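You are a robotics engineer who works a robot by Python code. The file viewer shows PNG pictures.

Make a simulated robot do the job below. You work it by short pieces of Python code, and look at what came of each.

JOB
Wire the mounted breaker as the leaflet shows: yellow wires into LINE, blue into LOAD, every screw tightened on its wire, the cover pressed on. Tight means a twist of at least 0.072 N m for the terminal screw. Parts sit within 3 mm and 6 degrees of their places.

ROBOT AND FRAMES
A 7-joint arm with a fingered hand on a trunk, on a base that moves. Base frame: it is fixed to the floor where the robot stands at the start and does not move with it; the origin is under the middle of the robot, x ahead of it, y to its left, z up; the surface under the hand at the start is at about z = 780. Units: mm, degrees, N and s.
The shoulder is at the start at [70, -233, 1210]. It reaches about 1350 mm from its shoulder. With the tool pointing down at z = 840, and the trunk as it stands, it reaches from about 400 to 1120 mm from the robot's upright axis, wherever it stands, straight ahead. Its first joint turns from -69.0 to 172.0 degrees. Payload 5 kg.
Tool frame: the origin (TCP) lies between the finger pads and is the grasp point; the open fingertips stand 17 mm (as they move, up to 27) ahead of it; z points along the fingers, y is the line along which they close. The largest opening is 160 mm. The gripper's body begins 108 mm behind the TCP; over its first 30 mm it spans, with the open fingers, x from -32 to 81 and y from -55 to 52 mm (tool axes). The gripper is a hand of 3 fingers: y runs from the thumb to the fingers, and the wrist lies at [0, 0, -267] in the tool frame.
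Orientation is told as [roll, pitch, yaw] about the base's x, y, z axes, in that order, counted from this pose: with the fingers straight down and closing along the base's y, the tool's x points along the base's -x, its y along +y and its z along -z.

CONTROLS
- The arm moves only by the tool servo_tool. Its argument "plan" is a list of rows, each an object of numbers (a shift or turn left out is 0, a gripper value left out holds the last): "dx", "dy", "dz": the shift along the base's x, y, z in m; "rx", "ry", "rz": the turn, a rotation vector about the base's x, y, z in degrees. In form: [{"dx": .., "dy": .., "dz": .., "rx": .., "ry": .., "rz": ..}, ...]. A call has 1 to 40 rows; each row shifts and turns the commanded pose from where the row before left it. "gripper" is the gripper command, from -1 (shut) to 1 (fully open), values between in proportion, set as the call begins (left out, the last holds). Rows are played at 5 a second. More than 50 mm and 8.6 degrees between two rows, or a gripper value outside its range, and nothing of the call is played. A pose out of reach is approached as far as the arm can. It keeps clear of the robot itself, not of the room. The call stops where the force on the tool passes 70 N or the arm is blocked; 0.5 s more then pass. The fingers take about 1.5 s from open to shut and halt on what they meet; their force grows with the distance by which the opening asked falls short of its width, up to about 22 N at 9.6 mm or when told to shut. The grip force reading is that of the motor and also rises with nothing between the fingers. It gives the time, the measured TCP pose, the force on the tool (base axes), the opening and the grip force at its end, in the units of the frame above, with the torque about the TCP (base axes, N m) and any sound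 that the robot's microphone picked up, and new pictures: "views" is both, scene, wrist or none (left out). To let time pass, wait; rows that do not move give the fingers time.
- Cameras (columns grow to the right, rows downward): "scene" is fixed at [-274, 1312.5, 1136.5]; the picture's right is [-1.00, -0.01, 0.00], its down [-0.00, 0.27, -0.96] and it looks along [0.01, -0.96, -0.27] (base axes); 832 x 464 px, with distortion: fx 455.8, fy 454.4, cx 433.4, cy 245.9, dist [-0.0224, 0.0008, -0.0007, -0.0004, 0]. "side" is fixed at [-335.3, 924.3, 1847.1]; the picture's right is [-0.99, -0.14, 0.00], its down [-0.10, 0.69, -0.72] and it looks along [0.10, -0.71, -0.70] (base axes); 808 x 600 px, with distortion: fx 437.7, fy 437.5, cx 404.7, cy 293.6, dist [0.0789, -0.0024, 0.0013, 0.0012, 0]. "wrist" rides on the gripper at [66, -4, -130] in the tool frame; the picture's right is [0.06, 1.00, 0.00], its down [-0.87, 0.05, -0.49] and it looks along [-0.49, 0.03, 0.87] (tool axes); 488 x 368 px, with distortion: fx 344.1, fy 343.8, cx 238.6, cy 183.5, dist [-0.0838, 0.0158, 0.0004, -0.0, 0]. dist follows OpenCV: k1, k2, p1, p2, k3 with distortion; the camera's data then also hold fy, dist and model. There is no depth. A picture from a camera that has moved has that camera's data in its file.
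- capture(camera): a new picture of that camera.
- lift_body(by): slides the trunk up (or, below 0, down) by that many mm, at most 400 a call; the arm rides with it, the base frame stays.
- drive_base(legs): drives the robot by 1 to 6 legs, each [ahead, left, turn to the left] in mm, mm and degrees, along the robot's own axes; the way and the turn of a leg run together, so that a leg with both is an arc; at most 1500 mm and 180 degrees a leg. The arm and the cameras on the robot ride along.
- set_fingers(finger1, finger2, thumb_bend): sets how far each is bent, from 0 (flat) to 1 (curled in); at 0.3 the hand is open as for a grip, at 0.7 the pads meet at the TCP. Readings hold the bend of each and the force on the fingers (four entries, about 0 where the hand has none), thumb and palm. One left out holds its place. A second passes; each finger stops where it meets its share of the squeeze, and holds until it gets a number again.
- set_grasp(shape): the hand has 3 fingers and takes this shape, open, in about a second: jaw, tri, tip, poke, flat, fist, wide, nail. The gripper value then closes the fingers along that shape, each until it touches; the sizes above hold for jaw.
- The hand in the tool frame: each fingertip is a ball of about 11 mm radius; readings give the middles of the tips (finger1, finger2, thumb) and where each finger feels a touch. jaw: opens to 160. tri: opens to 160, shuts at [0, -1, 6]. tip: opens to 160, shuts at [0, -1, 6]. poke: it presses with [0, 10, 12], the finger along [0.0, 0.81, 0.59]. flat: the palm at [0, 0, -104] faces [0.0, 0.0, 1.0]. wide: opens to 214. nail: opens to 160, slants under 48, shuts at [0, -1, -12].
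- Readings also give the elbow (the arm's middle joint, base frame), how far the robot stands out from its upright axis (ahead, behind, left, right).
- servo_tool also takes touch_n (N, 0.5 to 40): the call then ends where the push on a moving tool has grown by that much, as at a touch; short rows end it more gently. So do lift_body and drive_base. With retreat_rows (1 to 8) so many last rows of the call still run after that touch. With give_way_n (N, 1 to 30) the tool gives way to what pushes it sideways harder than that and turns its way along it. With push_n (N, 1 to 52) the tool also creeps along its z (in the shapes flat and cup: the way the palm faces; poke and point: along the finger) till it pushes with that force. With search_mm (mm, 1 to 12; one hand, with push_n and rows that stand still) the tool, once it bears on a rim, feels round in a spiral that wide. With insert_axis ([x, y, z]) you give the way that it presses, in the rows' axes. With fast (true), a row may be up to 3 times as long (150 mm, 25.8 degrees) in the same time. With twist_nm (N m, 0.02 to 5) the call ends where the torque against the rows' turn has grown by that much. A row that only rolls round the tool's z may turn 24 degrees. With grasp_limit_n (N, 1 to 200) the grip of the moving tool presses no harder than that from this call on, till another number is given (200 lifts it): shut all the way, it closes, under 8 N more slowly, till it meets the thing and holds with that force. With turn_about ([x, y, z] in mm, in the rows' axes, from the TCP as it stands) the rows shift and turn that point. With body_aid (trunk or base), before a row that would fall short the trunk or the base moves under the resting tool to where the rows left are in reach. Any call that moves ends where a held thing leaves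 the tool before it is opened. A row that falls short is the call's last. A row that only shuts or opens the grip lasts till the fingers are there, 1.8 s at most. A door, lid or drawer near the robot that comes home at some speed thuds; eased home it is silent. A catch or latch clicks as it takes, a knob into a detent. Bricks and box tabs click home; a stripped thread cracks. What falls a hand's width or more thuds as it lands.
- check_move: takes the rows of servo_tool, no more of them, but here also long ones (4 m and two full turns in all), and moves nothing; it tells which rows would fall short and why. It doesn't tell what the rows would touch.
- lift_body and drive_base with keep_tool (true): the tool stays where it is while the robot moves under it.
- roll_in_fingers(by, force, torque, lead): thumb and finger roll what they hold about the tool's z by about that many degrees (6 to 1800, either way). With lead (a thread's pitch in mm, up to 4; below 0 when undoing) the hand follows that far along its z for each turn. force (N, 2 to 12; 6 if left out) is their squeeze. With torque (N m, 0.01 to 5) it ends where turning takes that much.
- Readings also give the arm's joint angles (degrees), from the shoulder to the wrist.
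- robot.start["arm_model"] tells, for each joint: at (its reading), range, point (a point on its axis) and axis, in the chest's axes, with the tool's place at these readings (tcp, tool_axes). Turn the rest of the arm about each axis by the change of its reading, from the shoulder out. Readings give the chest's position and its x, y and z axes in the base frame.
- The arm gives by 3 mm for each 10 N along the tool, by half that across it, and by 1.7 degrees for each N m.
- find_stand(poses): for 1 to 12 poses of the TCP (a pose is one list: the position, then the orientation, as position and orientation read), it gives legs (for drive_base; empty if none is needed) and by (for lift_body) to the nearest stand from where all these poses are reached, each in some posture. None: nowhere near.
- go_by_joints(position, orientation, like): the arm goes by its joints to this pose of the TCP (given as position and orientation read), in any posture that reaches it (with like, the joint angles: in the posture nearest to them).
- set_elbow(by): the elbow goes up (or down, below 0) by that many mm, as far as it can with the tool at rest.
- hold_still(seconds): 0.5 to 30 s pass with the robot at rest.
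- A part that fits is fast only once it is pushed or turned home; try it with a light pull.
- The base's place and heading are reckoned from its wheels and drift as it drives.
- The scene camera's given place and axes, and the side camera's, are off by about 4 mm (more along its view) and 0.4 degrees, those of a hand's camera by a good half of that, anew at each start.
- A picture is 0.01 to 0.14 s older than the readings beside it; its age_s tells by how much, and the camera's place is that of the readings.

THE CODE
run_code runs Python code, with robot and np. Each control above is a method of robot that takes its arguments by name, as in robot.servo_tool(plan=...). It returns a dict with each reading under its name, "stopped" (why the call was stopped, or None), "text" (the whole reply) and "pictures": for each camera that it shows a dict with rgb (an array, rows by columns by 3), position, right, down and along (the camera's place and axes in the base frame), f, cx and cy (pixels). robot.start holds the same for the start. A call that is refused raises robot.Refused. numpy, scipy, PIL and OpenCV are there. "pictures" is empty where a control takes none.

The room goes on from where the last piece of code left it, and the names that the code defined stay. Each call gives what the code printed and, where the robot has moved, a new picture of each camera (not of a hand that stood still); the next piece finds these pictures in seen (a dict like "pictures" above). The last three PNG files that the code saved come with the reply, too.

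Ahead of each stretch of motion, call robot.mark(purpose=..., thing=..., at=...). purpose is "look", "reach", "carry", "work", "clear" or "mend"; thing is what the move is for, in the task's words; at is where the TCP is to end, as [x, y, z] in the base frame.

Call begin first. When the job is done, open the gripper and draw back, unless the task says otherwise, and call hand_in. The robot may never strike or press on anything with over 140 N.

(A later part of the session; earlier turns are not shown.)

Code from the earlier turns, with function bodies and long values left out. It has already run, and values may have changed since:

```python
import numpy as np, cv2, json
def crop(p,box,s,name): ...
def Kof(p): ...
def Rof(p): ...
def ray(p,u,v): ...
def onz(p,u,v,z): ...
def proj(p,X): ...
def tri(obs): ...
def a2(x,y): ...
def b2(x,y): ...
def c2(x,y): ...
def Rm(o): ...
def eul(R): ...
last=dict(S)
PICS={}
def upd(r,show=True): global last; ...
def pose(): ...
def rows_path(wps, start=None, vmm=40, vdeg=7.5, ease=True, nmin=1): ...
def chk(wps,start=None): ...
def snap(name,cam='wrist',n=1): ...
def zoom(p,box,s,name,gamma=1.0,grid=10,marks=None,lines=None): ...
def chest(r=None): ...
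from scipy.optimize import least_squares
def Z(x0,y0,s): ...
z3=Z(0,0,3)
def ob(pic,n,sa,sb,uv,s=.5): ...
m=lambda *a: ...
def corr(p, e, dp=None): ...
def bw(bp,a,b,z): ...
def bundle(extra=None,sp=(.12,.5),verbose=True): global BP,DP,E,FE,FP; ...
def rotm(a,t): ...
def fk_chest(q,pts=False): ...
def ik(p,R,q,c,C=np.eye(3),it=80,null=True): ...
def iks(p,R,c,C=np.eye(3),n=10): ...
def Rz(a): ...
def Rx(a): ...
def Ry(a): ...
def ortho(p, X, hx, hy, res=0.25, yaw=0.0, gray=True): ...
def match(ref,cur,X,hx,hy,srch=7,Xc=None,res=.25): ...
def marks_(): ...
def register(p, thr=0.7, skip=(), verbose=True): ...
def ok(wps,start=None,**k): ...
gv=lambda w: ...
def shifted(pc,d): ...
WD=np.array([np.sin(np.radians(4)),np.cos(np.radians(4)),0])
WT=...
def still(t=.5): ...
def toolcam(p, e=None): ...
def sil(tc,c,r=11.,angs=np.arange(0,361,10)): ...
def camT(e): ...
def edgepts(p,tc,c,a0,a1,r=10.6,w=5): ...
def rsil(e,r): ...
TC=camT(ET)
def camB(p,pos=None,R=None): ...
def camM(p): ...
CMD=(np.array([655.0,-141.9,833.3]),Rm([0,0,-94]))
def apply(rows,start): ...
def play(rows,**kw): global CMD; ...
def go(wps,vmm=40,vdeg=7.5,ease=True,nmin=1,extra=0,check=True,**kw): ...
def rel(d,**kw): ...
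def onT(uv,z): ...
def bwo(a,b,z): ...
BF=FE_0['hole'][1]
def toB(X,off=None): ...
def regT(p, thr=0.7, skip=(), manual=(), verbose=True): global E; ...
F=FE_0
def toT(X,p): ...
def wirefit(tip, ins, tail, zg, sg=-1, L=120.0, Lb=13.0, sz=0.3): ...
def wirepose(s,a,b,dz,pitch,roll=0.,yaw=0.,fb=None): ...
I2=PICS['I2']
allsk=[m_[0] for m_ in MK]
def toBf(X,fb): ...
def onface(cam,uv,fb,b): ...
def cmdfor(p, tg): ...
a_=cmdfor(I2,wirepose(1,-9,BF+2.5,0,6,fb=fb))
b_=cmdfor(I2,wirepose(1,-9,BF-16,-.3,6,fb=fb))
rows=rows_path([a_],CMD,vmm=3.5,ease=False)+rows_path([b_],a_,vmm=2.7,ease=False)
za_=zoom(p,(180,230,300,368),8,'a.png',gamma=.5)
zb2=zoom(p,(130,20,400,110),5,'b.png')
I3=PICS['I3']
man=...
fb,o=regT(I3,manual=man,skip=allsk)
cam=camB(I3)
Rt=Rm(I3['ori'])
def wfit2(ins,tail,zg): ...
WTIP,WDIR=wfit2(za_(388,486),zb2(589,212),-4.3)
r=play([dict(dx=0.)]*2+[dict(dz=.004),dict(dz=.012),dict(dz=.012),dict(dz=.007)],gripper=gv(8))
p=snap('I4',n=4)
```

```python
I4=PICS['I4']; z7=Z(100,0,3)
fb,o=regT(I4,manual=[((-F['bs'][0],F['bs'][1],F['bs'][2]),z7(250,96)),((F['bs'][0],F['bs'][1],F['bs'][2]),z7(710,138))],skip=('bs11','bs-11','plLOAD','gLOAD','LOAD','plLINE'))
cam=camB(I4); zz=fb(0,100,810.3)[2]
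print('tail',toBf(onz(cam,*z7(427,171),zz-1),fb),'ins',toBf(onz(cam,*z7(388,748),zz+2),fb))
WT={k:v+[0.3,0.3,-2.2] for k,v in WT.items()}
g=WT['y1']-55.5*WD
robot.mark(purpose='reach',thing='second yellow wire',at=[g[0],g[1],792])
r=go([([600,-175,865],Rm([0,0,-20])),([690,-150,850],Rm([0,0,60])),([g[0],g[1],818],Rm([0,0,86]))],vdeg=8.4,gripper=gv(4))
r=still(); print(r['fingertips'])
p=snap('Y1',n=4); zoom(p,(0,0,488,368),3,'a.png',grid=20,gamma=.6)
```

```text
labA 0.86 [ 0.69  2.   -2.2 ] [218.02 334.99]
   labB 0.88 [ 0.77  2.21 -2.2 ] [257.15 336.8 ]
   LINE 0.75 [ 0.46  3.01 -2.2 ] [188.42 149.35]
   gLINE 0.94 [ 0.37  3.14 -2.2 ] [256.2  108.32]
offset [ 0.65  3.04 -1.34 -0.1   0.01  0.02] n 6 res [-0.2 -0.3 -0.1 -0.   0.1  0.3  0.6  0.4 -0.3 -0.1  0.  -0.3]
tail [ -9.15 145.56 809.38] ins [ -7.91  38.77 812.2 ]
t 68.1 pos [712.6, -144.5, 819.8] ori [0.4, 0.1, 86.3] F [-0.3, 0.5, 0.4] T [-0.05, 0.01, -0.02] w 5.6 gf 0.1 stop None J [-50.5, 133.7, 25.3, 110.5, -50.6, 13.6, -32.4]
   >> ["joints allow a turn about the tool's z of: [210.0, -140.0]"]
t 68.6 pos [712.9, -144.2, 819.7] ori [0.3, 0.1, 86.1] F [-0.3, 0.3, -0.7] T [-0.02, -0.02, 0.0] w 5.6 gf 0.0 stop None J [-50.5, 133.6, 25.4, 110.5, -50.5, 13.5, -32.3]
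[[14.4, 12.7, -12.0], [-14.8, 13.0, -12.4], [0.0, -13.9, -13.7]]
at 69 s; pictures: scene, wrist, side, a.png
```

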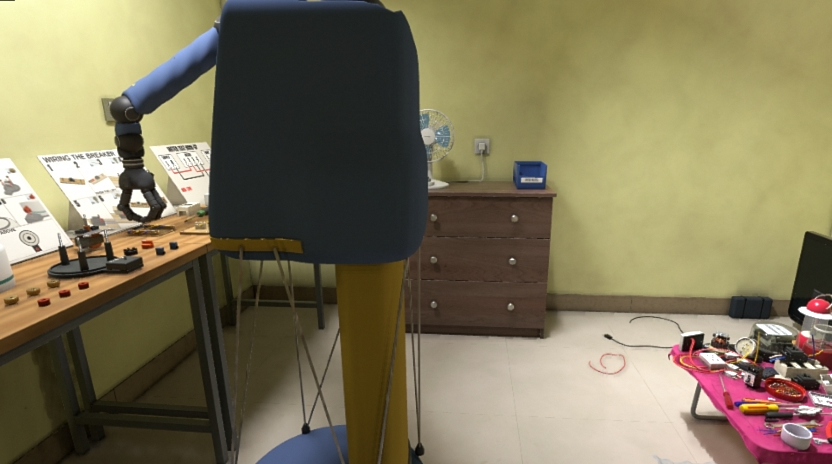

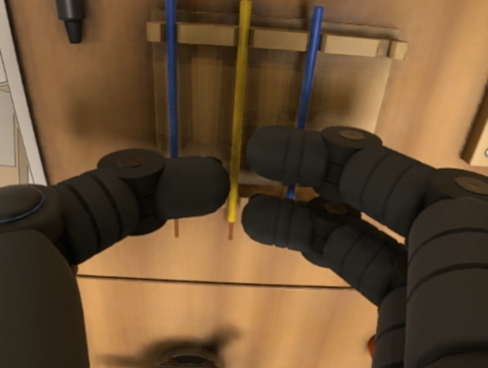

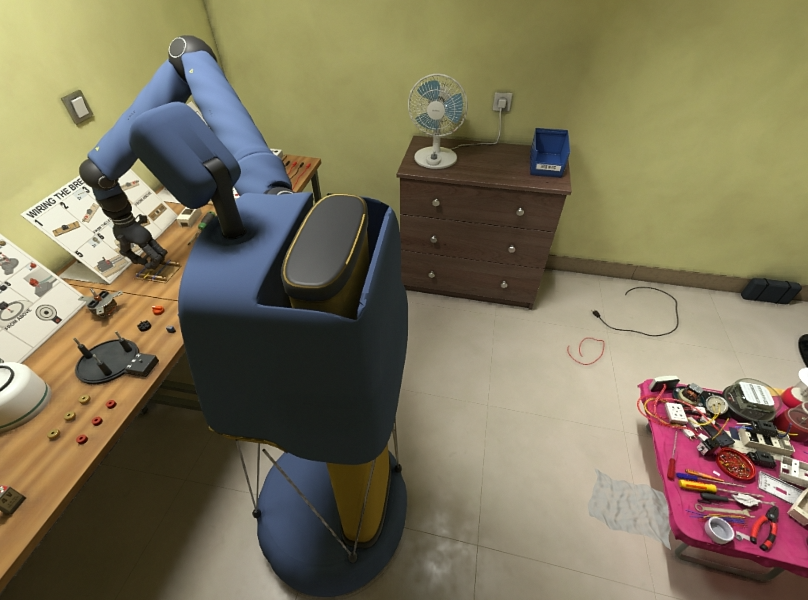

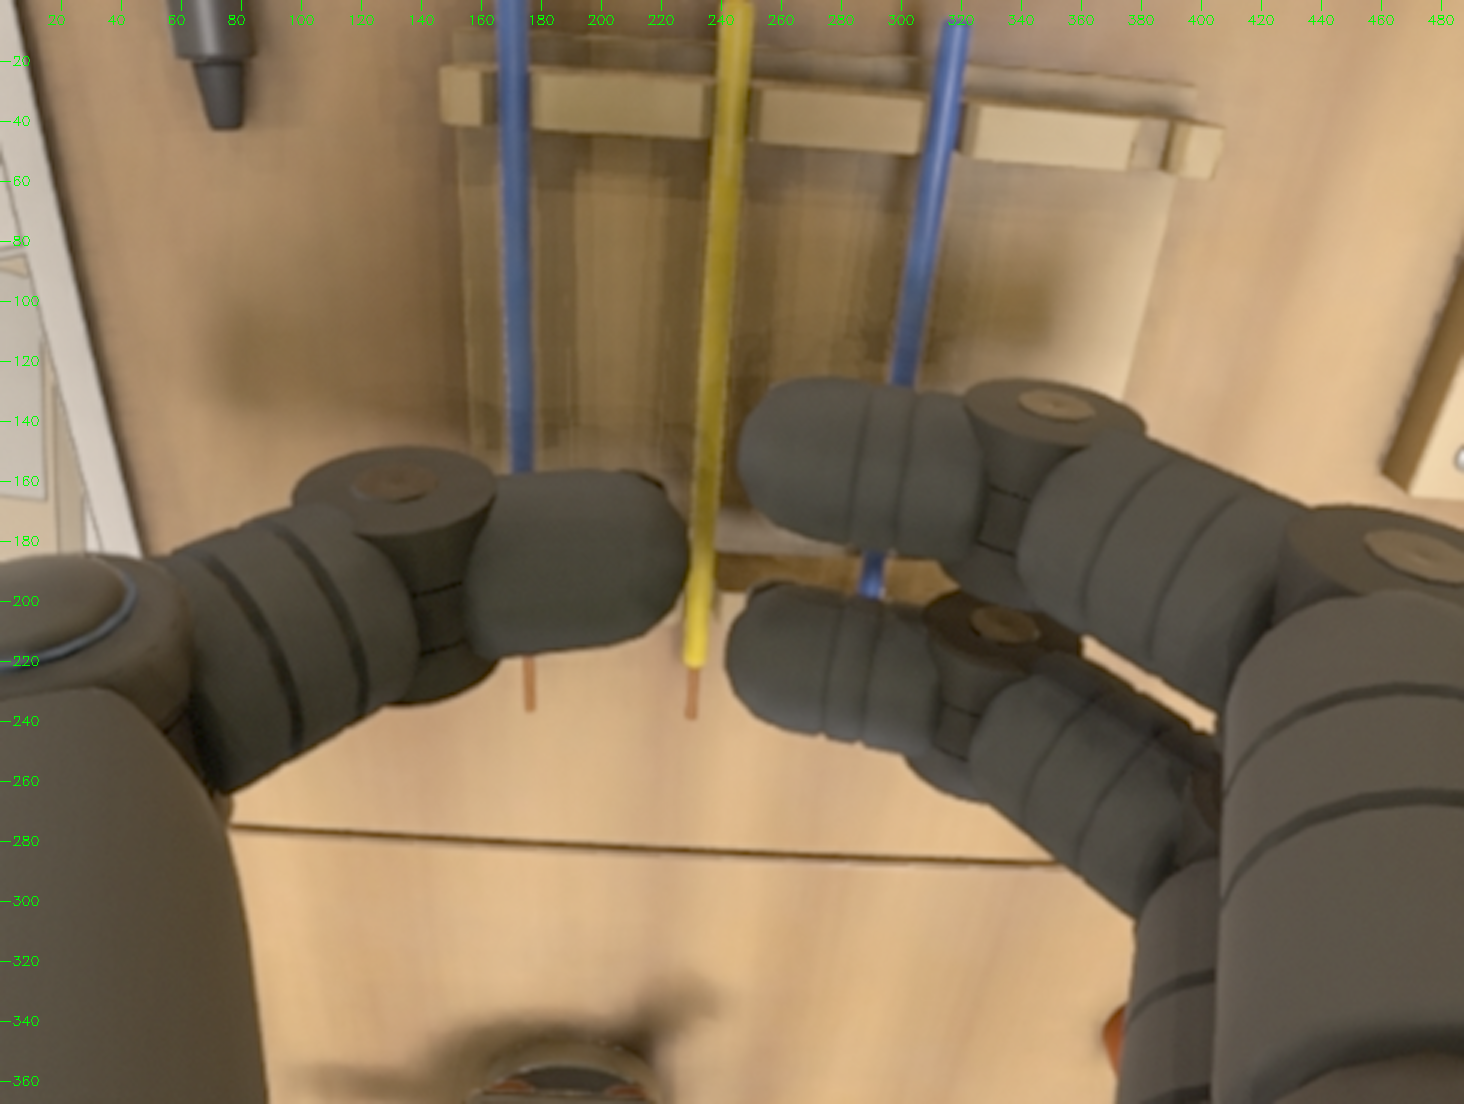

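```python
Y1=PICS['Y1']
def centre_u(p,v,u0,col,w=9):
    im=p['rgb'].astype(float)[v-1:v+2].mean(0); us=np.arange(u0-w,u0+w+1); R_,G_,B_=im[us].T; s_=R_+G_+B_
    sig=(B_-R_)/s_ if col=='b' else (G_-B_)/s_
    bg=np.interp(us,[us[0],us[-1]],[sig[:2].mean(),sig[-2:].mean()]); x=np.clip((sig-bg)/(sig-bg).max()-.25,0,None); return (x*us).sum()/x.sum()
for v in(10,60,90,120):
    uL=centre_u(Y1,v,int(171+v*.015),'b'); uM=centre_u(Y1,v,int(245-v*.065),'y'); uR=centre_u(Y1,v,int(319-v*.14),'b')
    a,b,c_=onT((uL,v),23),onT((uM,v),23),onT((uR,v),23); k=60/(c_[1]-a[1]); o_=TC['position']
    print(v,uL,uM,uR,o_+(b-o_)*k,(c_[1]+a[1])/2)
for z in(21,22,23,24): print(z,onT(z3(691,719),z-1.1),onT(z3(695,667),z-2),onT(z3(738,1),z))
```

```text
10 170.3362780410155 244.81983241404515 317.96387443297664 [61.07 -1.15 24.38] -1.4426877814849135
60 171.2498156890983 241.59938955752742 310.16620596419546 [41.09 -1.17 24.73] -1.5810179013519026
90 171.7365176831817 239.97505177519065 305.83860239388576 [28.1  -1.05 24.26] -1.6116198863212432
120 172.49779395965587 238.24851999776777 301.13284333884116 [13.97 -0.97 24.37] -1.67174808778924
21 [-53.09  -1.46  19.9 ] [-40.64  -1.33  19.  ] [64.87 -1.13 21.  ]
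22 [-53.89  -1.44  20.9 ] [-41.37  -1.31  20.  ] [64.85 -1.11 22.  ]
23 [-54.7   -1.42  21.9 ] [-42.1   -1.29  21.  ] [64.84 -1.1  23.  ]
24 [-55.5  -1.4  22.9] [-42.82  -1.27  22.  ] [64.82 -1.08 24.  ]
at 69 s; pictures: none, as the robot has not moved
```

```python
r=rel(CMD[1]@np.array([0,-.3,0])+[0,0,-28.5],vmm=5,touch_n=2.5); print(r['fingertips'],r['finger forces'])
p=snap('Y2',n=4); zoom(p,(120,0,400,300),4,'a.png',grid=20,gamma=.6)
```

```text
t 70.7 pos [712.5, -144.9, 793.7] ori [0.3, 0.2, 86.1] F [-0.5, -0.2, 0.6] T [0.02, 0.0, 0.02] w 5.7 gf 0.0 stop stopped in row 7: the force on the tool changed by as much as was asked; the commanded pose now lies on the row's line, as far along as the tool got J [-53.0, 133.9, 25.1, 109.9, -48.8, 11.9, -32.3]
   >> ['touch: [-, -, [-0.1, -30.2, -3.9]]', "joints allow a turn about the tool's z of: [210.0, -140.0]", "stopped in row 7: the force on the tool changed by as much as was asked; the commanded pose now lies on the row's line, as far along as the tool got"]
   (commanded pose taken from the reading; off by [ 0.4  0.7 -4.2] )
[[14.4, 12.7, -12.0], [-14.8, 13.0, -12.4], [0.0, -13.9, -13.7]] [0.1, 0.0, 0.0, 0.0, 0.3, 0.1]
at 71 s; pictures: scene, wrist, side, a.png
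```

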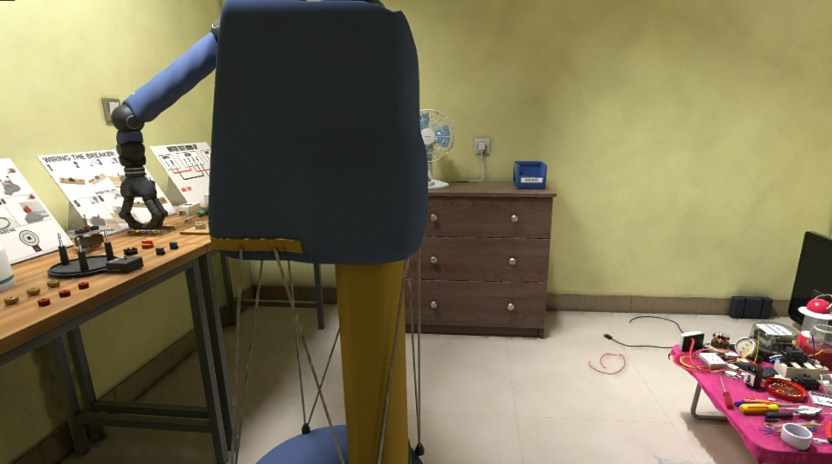

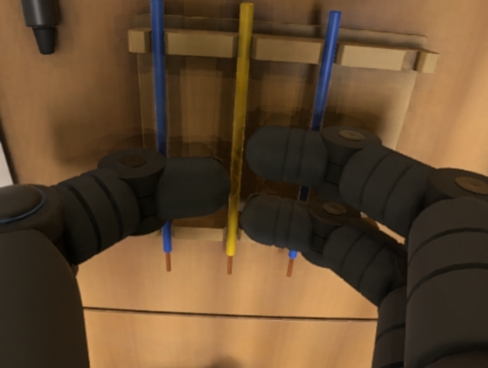

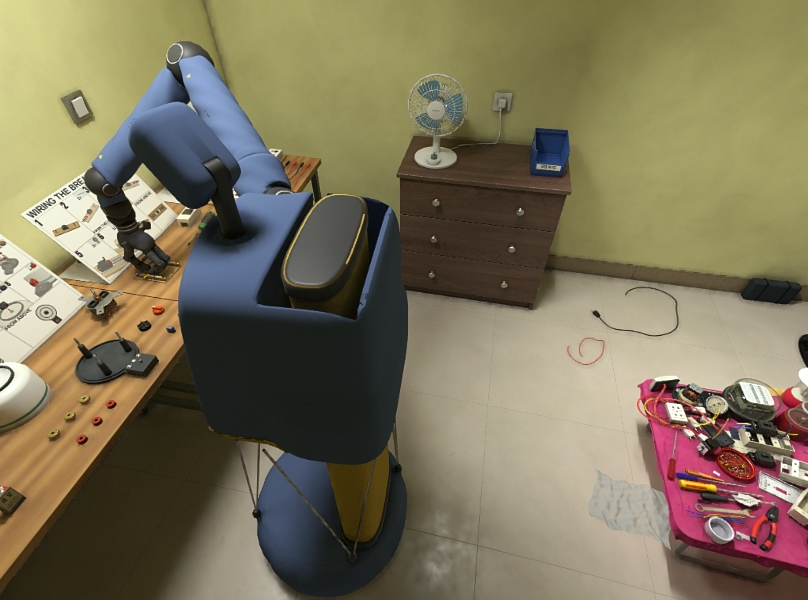

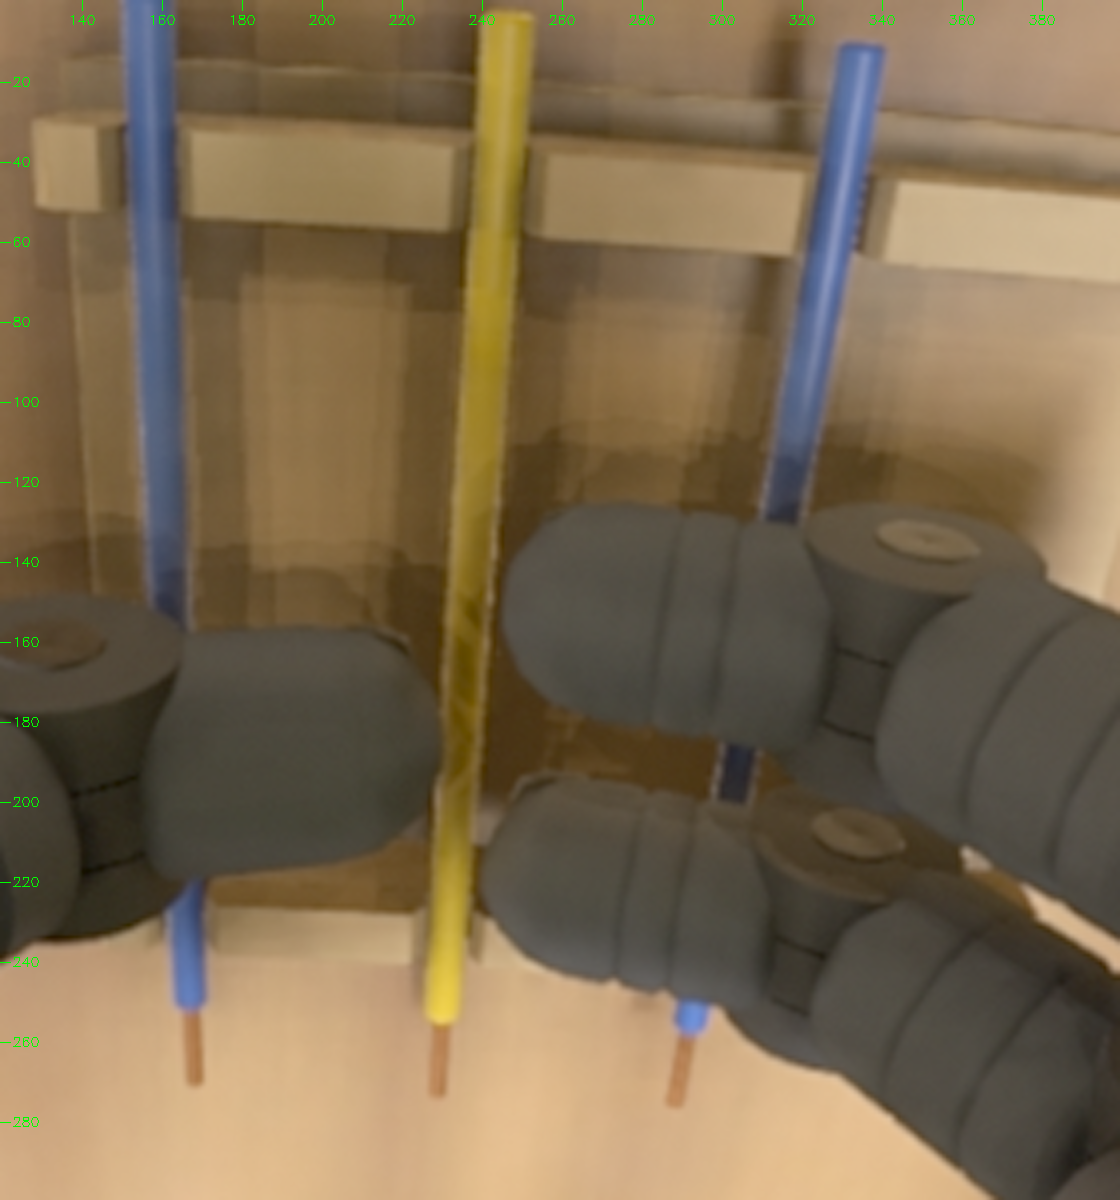

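```python
z8=Z(120,0,4)
def onX(uv,x):
    o,d=ray(TC,*uv); return o+d*(x-o[0])/d[0]
for h in(11,12,13):
    print(h,'f1',onX(z8(929,541),15+h),'f2',onX(z8(859,834),-15+h),'th',onX(z3(394,483),h),'| jaw f1',onX(z3(1014,381),15+h),'f2',onX(z3(968,592),-15+h),'th',onX(z3(469,473),h))
for z in(-3,-2,-1): 
    a,b=onT(z8(508,12),z+1),onT(z8(437,1097),z-1.1); print(z,a,b,np.linalg.norm(a-b))
```

```text
11 f1 [ 26.    37.77 -18.45] f2 [ -4.    37.36 -19.19] th [ 11.   -39.67 -17.78] | jaw f1 [ 26.    34.67 -10.89] f2 [ -4.    34.29 -11.33] th [ 11.   -31.36 -13.95]
12 f1 [ 27.    36.75 -21.15] f2 [ -3.    36.78 -20.74] th [ 12.   -39.03 -19.76] | jaw f1 [ 27.    33.73 -13.78] f2 [ -3.    33.75 -12.99] th [ 12.   -30.88 -16.01]
13 f1 [ 28.    35.73 -23.85] f2 [ -2.    36.2  -22.29] th [ 13.   -38.4  -21.75] | jaw f1 [ 28.    32.79 -16.66] f2 [ -2.    33.21 -14.65] th [ 13.   -30.39 -18.06]
-3 [64.42 -1.21 -2.  ] [-55.58  -1.38  -4.1 ] 120.01656941550729
-2 [64.4  -1.18 -1.  ] [-56.56  -1.36  -3.1 ] 120.97525053929401
-1 [64.38 -1.16  0.  ] [-57.54  -1.34  -2.1 ] 121.93393395433826
at 71 s; pictures: none, as the robot has not moved
```

```python
r=go([(CMD[0]+CMD[1]@np.array([0,-.3,0]),CMD[1]@Rx(2.2)),(CMD[0]+CMD[1]@np.array([0,-.3,0])+[0,0,-2.2],CMD[1]@Rx(2.2))],vmm=.6,vdeg=1.1,ease=False,gripper=gv(.5),touch_n=1.8); print(r['fingertips'],r['finger forces'])
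p=snap('Y3',n=4); zoom(p,(120,0,400,300),4,'a.png',grid=20,gamma=.6)
```

```text
t 72.0 pos [713.3, -143.1, 794.2] ori [-1.8, 0.2, 86.1] F [-0.5, -0.2, 0.2] T [0.0, 0.02, 0.05] w 0.0 gf 4.8 stop stopped in row 4: the force on the tool changed by as much as was asked; the commanded pose now lies on the row's line, as far along as the tool got J [-52.4, 133.1, 24.9, 111.3, -48.0, 9.3, -31.9]
   >> ['touch: [[16.1, 0.9, -4.9], [-15.5, 0.8, -4.4], [0.2, -1.1, -3.8]]', "joints allow a turn about the tool's z of: [210.0, -140.0]", "stopped in row 4: the force on the tool changed by as much as was asked; the commanded pose now lies on the row's line, as far along as the tool got"]
   (commanded pose taken from the reading; off by [-0.5 -1.8 -2.7] )
[[15.3, 9.5, -12.2], [-14.9, 8.7, -11.6], [0.3, -9.9, -14.4]] [1.5, 1.9, 0.0, 0.0, 3.6, 0.1]
at 72 s; pictures: scene, wrist, side, a.png
```

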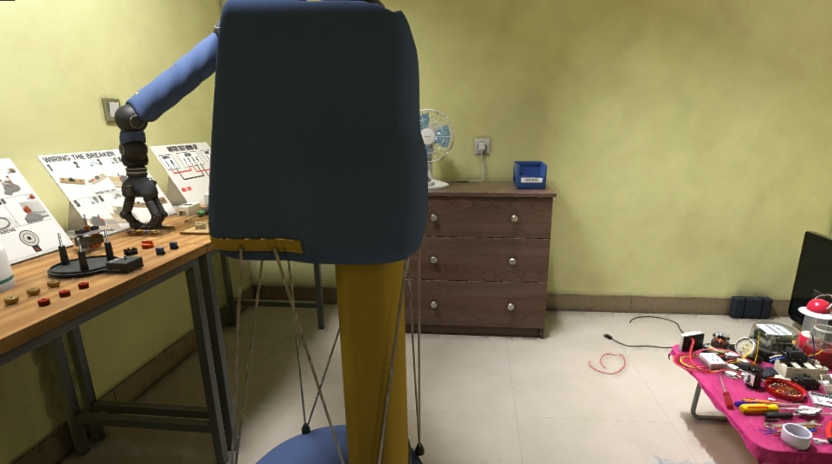

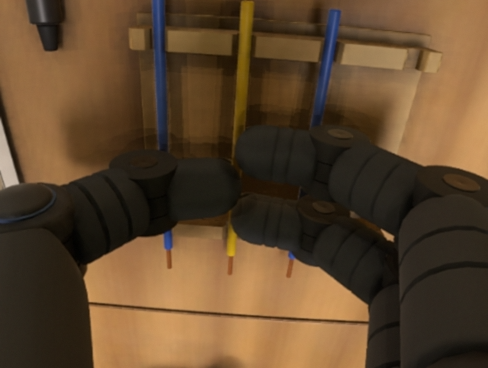

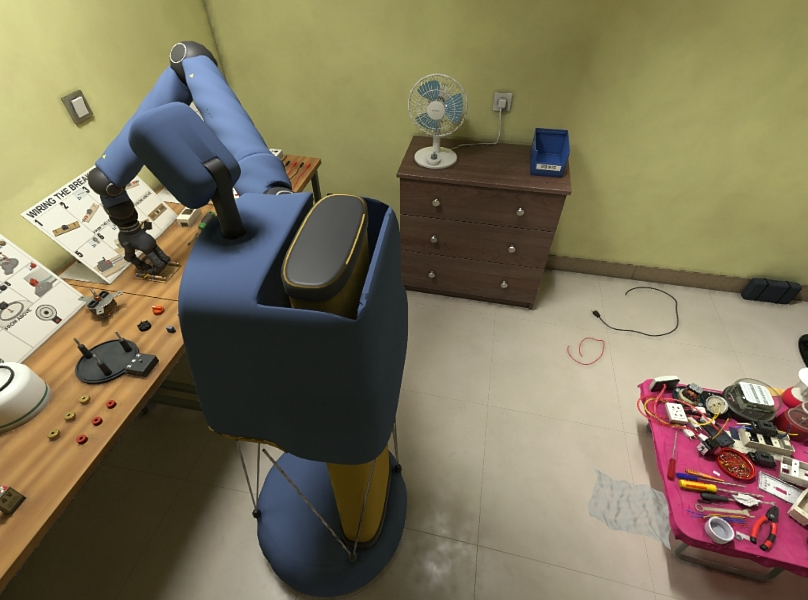

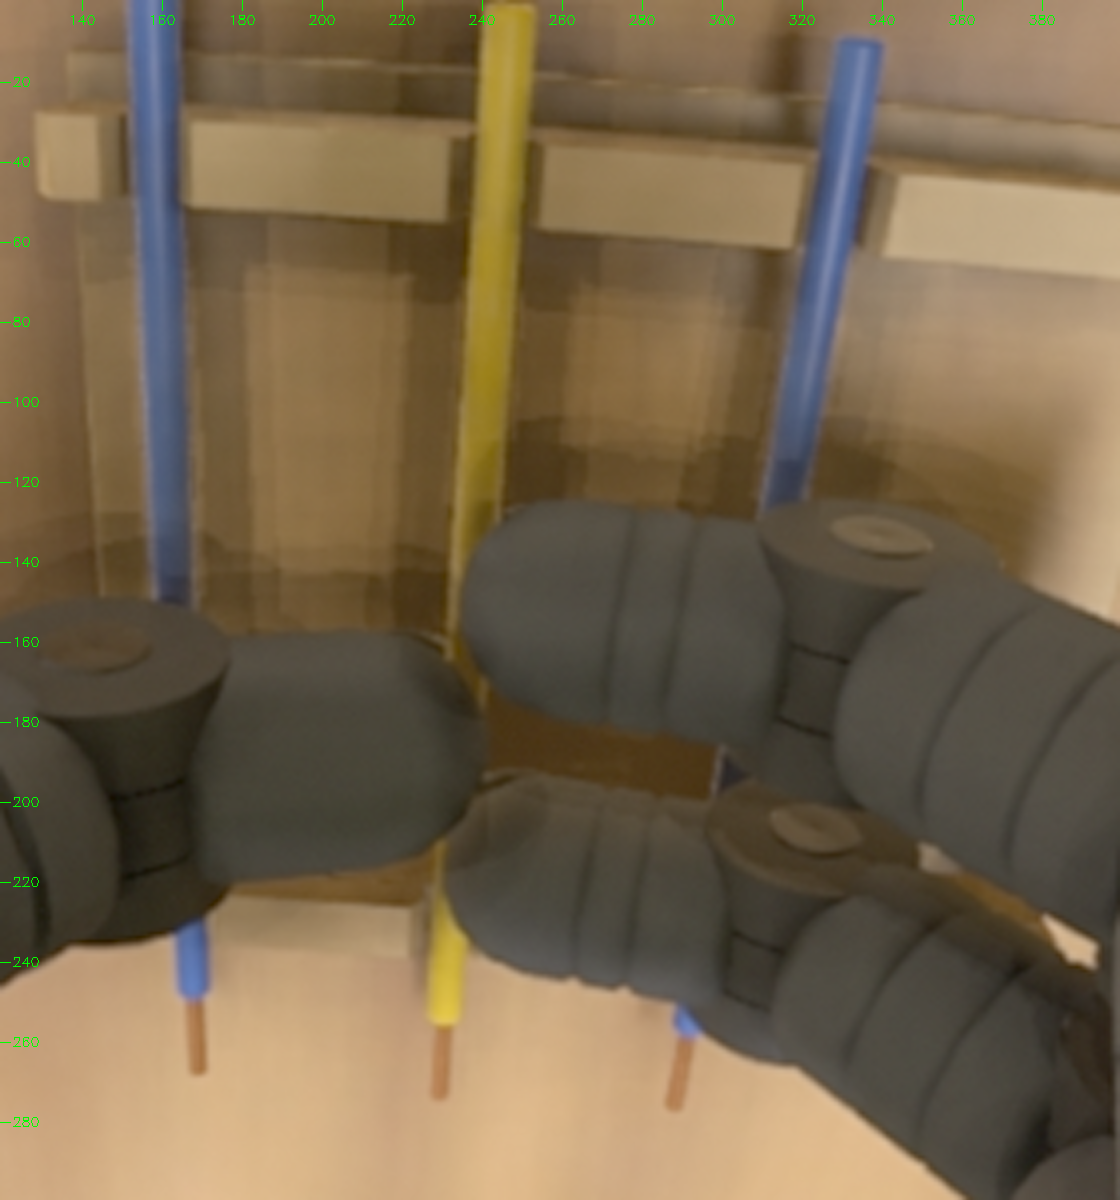

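```python
WTIP,WDIR=wirefit(z8(440,1100),z8(444,1024),z8(510,4),-4.2)
OFF=np.array([0.4,3.1,-1.8])
tgt=wirepose(1,9,BF+9,3,8,roll=10); print(tgt[0],eul(tgt[1]))
robot.mark(purpose='carry',thing='second yellow wire',at=list(wirepose(1,9,25.6,0,2.5,roll=10)[0]))
p0=CMD[0]
rows=[dict(dz=.005),dict(dz=.009),dict(dz=.012)]
st=apply(rows,CMD)
rows+=rows_path([([670,-152,838],Rm([0,0,35])),([610,-165,842],Rm([0,0,-35])),(tgt[0]+[8,2,12],Rz(12)@tgt[1]),tgt],st,vmm=14,vdeg=8.5,ease=False)
print(len(rows)); t=robot.check_move(plan=rows)['text']; print(t[:200]); assert t.startswith('every')
r=play(rows+[dict(dx=0.)],grasp_limit_n=4); print(r['fingertips'],r['finger forces'])
p=snap('J1',n=1); 
p=snap('J1',n=3); za_=zoom(p,(180,230,320,368),8,'a.png',gamma=.5); zb2=zoom(p,(110,0,400,130),5,'b.png')
```

```text
tip [-54.93  -1.08  -4.09] dir deg [0.02 0.1 ] res [-0.24 -0.2   0.26  0.26 -0.02 -0.04  0.05]
[ 543.8  -192.81  814.87] [-10.     7.9  -94.07]
25
every row is in reach
fingertips at the last pose, as now bent (base frame): [[555.0, -181.0, 827.0], [552.0, -211.0, 823.0], [536.0, -196.0, 830.0]]
t 77.7 pos [544.6, -192.5, 814.5] ori [-10.2, 8.1, -93.7] F [0.8, -0.2, 0.5] T [-0.01, 0.0, 0.03] w 0.0 gf 4.3 stop None J [-44.3, 111.5, 26.6, 119.8, -66.8, 16.5, 136.2]
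   >> ['touch: [[16.2, 0.9, -5.5], [-14.5, 1.4, -6.1], [-1.8, -1.2, -4.8]]', "joints allow a turn about the tool's z of: [30.0, -310.0]"]
[[15.2, 7.9, -11.5], [-14.9, 8.7, -11.6], [-0.4, -8.8, -14.4]] [1.2, 1.3, 0.0, 0.0, 2.9, 0.0]
at 78 s; pictures: scene, wrist, side, a.png, b.png
```

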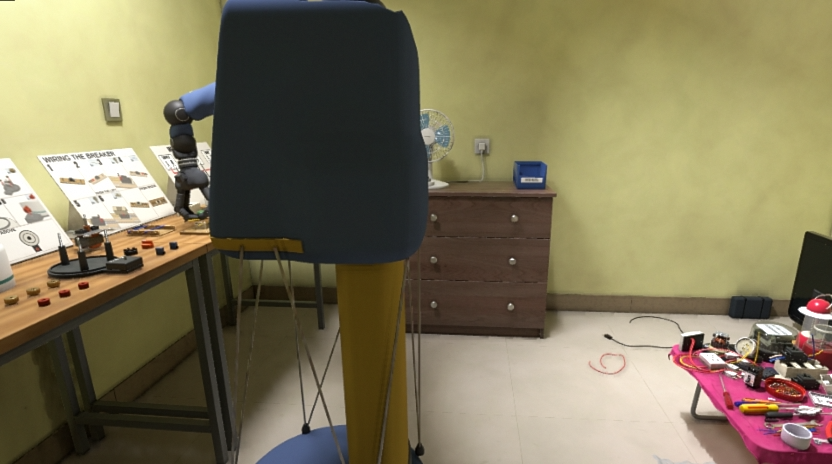

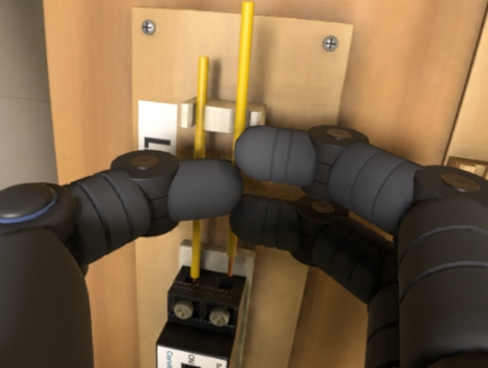

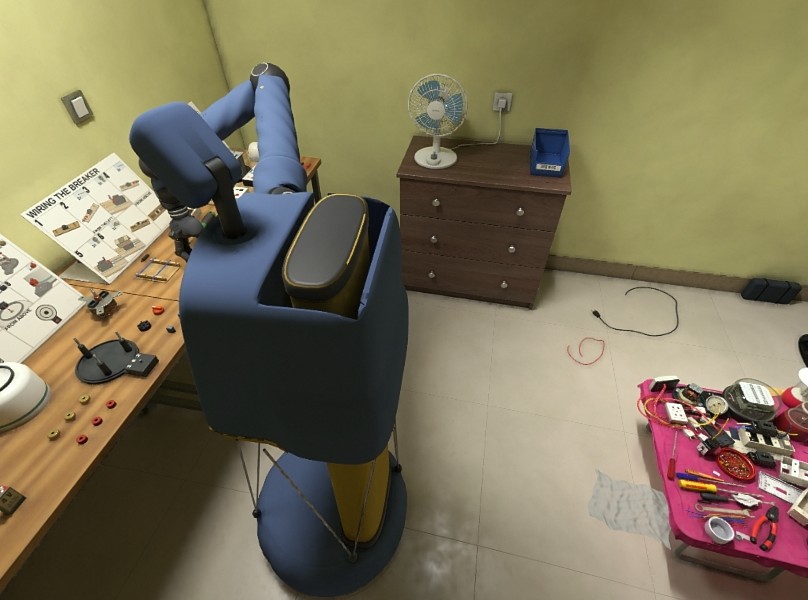

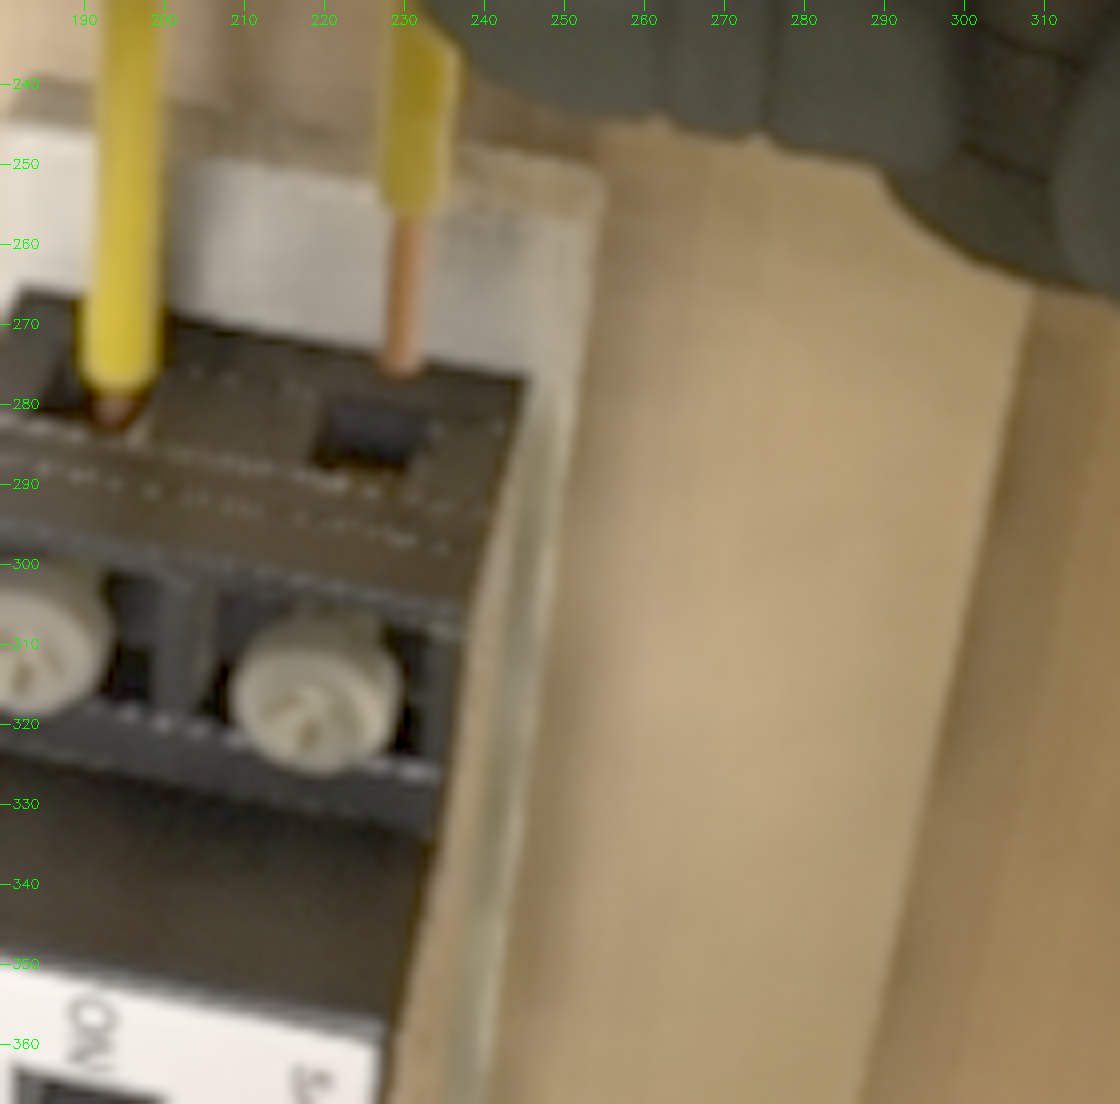

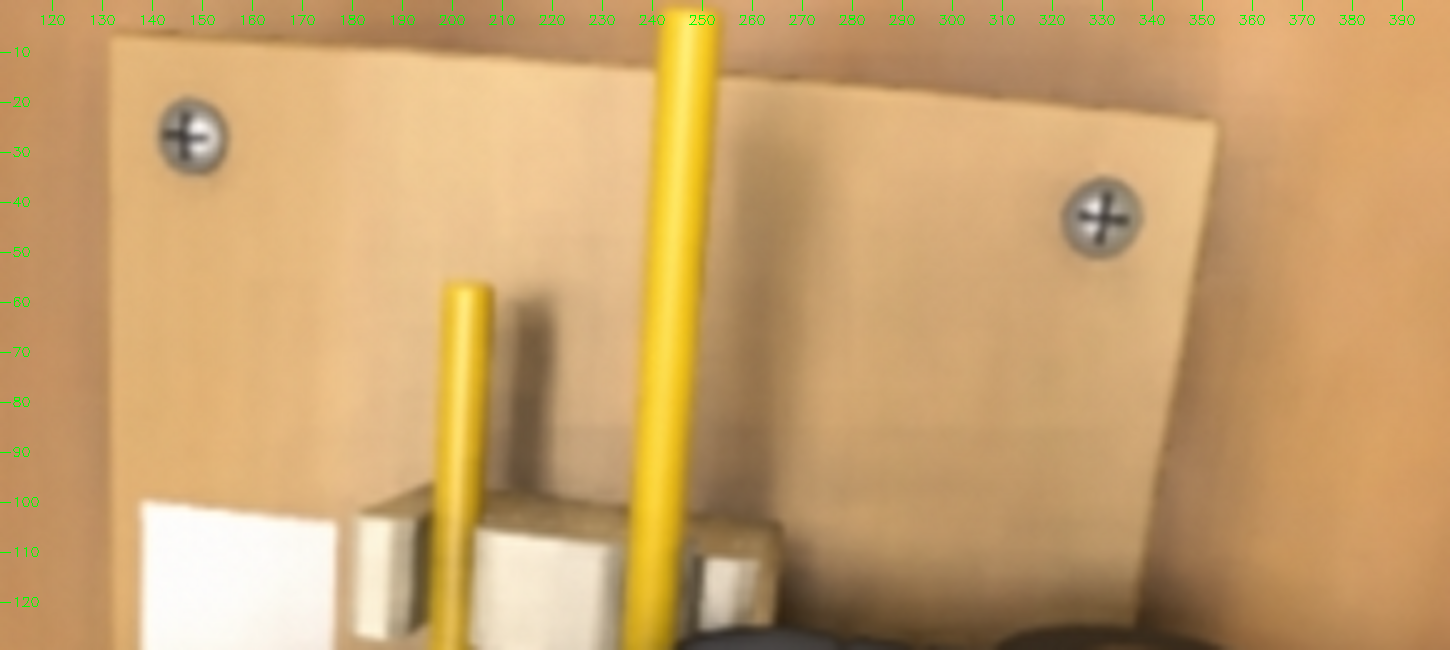

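```python
J1=PICS['J1']
man=[((-F['bs'][0],F['bs'][1],F['bs'][2]),zb2(194,136)),((F['bs'][0],F['bs'][1],F['bs'][2]),zb2(1102,217)),
 ((F['plateT'][0],F['plateT'][1],F['plateT'][2]),za_(583,222)),
 ((-F['brkB'][0],BF,F['brkB'][2]),za_(17,283)),((F['brkB'][0],BF,F['brkB'][2]),za_(531,376)),
 ((F['bc'][0],F['bc'][1],F['bc'][2]),zb2(1218,124)),((-F['bc'][0],F['bc'][1],F['bc'][2]),zb2(109,37)),((F['shT'][0],BF,F['shT'][2]),za_(467,612)),((17,19.23,840.27),za_(381,1046)),((-5.3,126.8,816.2),zb2(478,528)),((5.3,126.8,816.2),zb2(615,545))]
fb,o=regT(J1,manual=man,skip=allsk); cam=camB(J1); Rt=Rm(J1['ori'])
print('hole',onface(cam,za_(372,435),fb,BF))
WTIP,WDIR=wirefit(za_(401,377),za_(411,214),zb2(691,8),-5.0)
for s_ in(0,13,55,97,120): print(s_,toBf(J1['tcp']+Rt@(WTIP-s_*WDIR),fb))
for t in last['fingertips']: print(toBf(J1['tcp']+Rt@np.array(t),fb))
```

```text
offset [ 0.07  2.96 -1.58 -0.15 -0.01 -0.03] n 11 res [-0.5  0.1 -0.2  0.5  0.3  0.7  0.5  0.3 -0.4  0.3  0.3 -0.7  0.1 -1.8 -0.3 -0.7  0.1 -1.   1.1  0.3 -0.6 -0. ]
hole [  8.77  36.62 809.41]
tip [-55.04  -0.98  -4.99] dir deg [-0.04 -0.09] res [-0.05 -1.32  0.04  1.75  0.01 -0.26  0.34]
0 [ 10.7   45.93 813.47]
13 [ 10.61  58.8  815.32]
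55 [ 10.34 100.37 821.27]
97 [ 10.07 141.95 827.22]
120 [  9.92 164.71 830.48]
[ 20.11 114.82 828.33]
[ 21.12  85.04 823.97]
[  4.3   98.44 831.85]
at 78 s; pictures: none, as the robot has not moved
```

```python
def insert(p,fb,s,a,roll,pend=2.5):
    W=[cmdfor(p,wirepose(s,a,b,dz,pt,roll=roll,fb=fb)) for b,dz,pt in((BF+2.5,0,6.3),(BF-3,0,4.8),(BF-7,0,pend),(BF-16,0,pend))]
    rows=rows_path([W[0]],CMD,vmm=3.5,ease=False)
    for i in range(3): rows+=rows_path([W[i+1]],W[i],vmm=2.3,vdeg=1.2,ease=False)
    return rows,W
rows,W=insert(J1,fb,1,9,10); print(len(rows),[w[0]-CMD[0] for w in W])
robot.mark(purpose='work',thing='second yellow wire into LINE',at=list(W[2][0]))
r=play(rows,touch_n=2); print(r['fingertips'],r['finger forces'])
p=snap('J2',n=3); za_=zoom(p,(150,220,290,368),7,'a.png',gamma=.5); zb2=zoom(p,(110,0,400,130),5,'b.png')
```

```text
13 [array([-1.83, -6.64, -4.8 ]), array([ -2.22, -12.12,  -6.23]), array([ -2.51, -16.17,  -8.44]), array([ -3.15, -25.14,  -8.41])]
t 80.8 pos [541.3, -215.4, 805.8] ori [-9.8, 2.4, -94.2] F [0.3, -0.3, -0.5] T [-0.03, 0.02, -0.03] w 0.0 gf 4.2 stop stopped in row 13: the force on the tool changed by as much as was asked; the commanded pose now lies on the row's line, as far along as the tool got J [-44.4, 113.2, 25.1, 120.2, -68.2, 12.2, 138.0]
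   >> ['touch: [[14.8, 2.3, -6.1], [-11.7, 1.4, -4.7], [0.9, -0.7, -3.5]]', "joints allow a turn about the tool's z of: [30.0, -310.0]", "stopped in row 13: the force on the tool changed by as much as was asked; the commanded pose now lies on the row's line, as far along as the tool got"]
   (commanded pose taken from the reading; off by [-0.7 -2.6  0.7] )
[[15.1, 8.8, -12.1], [-14.9, 8.7, -11.6], [-0.4, -8.8, -14.4]] [1.3, 1.9, 0.0, 0.0, 4.7, 0.1]
at 81 s; pictures: scene, wrist, side, a.png, b.png
```

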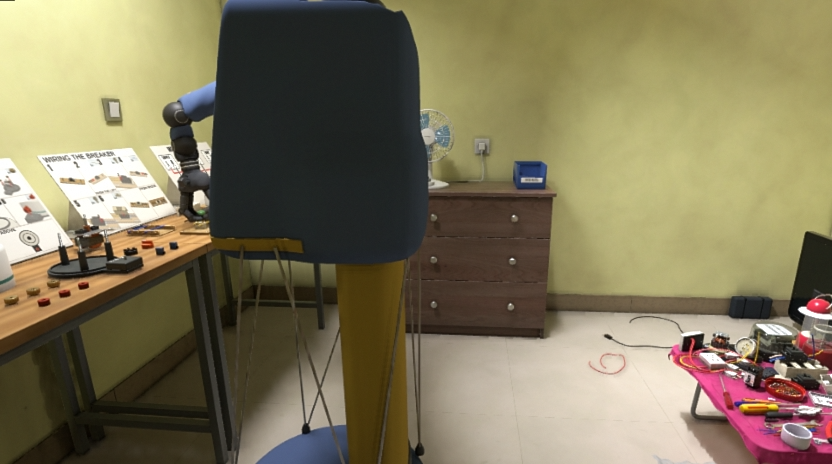

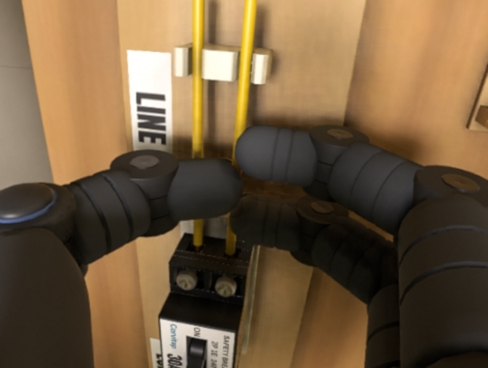

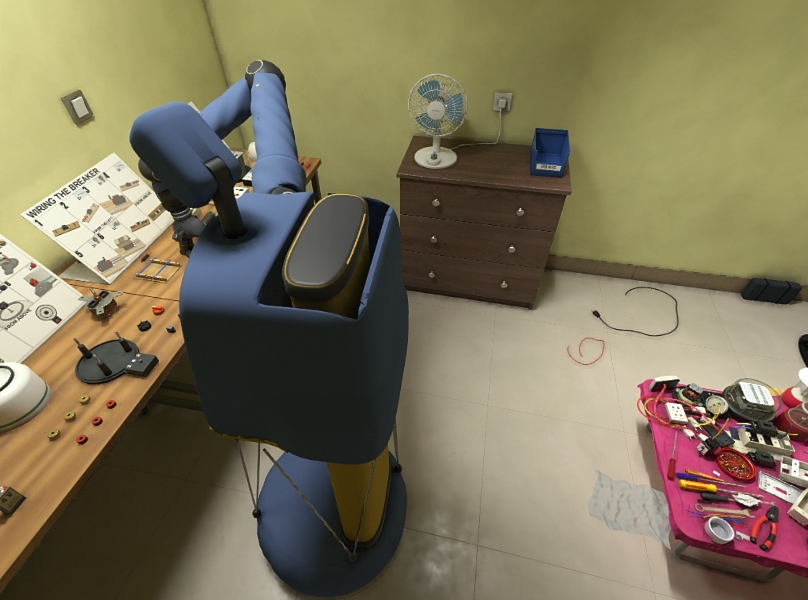

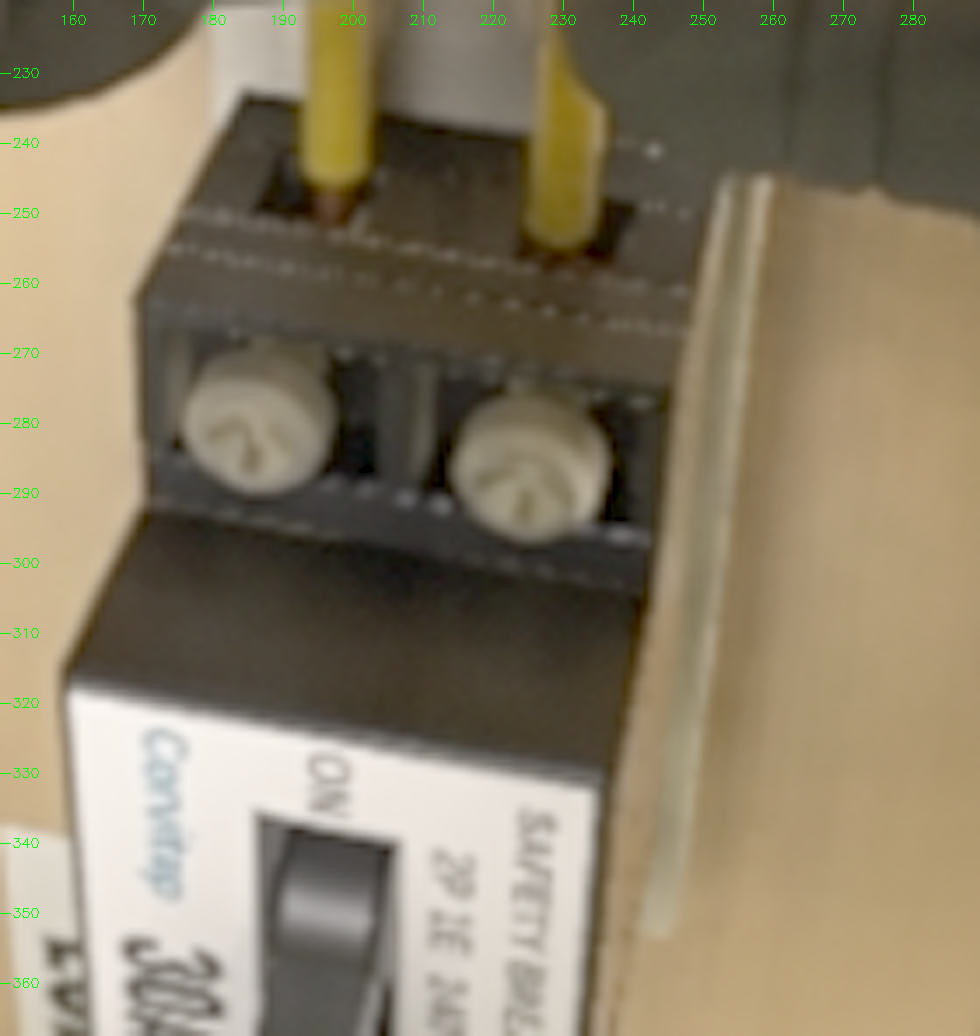

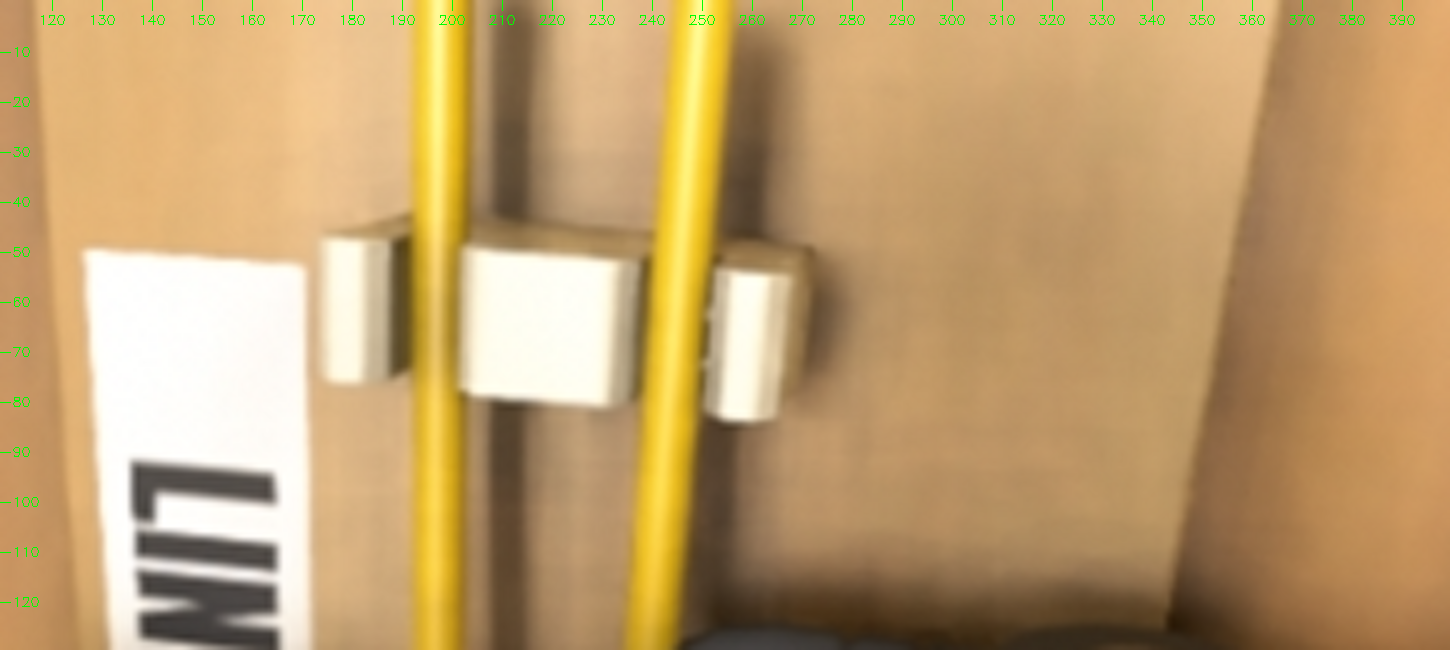

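```python
robot.mark(purpose='clear',thing='second yellow wire',at=list(CMD[0]+[0,20,40]))
rows=[dict(dx=0.)]*2+[dict(dz=.004),dict(dz=.010)]
st=apply(rows,CMD)
rows+=rows_path([(bwo(-2,125,845),Rm([0,0,-94]))],st,vmm=14,vdeg=4,ease=False)
r=play(rows,gripper=gv(5)); print(r['fingertips'],r['finger forces'])
p=snap('J3',n=4); zoom(p,(100,0,400,368),3,'a.png',grid=20,gamma=.6)
```

```text
t 83.5 pos [533.6, -166.1, 842.9] ori [-0.1, -0.2, -94.1] F [0.3, -0.3, -1.2] T [0.01, 0.03, -0.01] w 4.6 gf 0.1 stop None J [-39.1, 112.2, 26.5, 131.4, -68.2, 3.1, 148.4]
   >> ["joints allow a turn about the tool's z of: [20.0, -320.0]"]
[[14.9, 13.1, -11.7], [-14.3, 13.5, -11.1], [-0.9, -14.4, -13.6]] [0.0, 0.0, 0.0, 0.0, 0.0, 0.0]
at 84 s; pictures: scene, wrist, side, a.png
```

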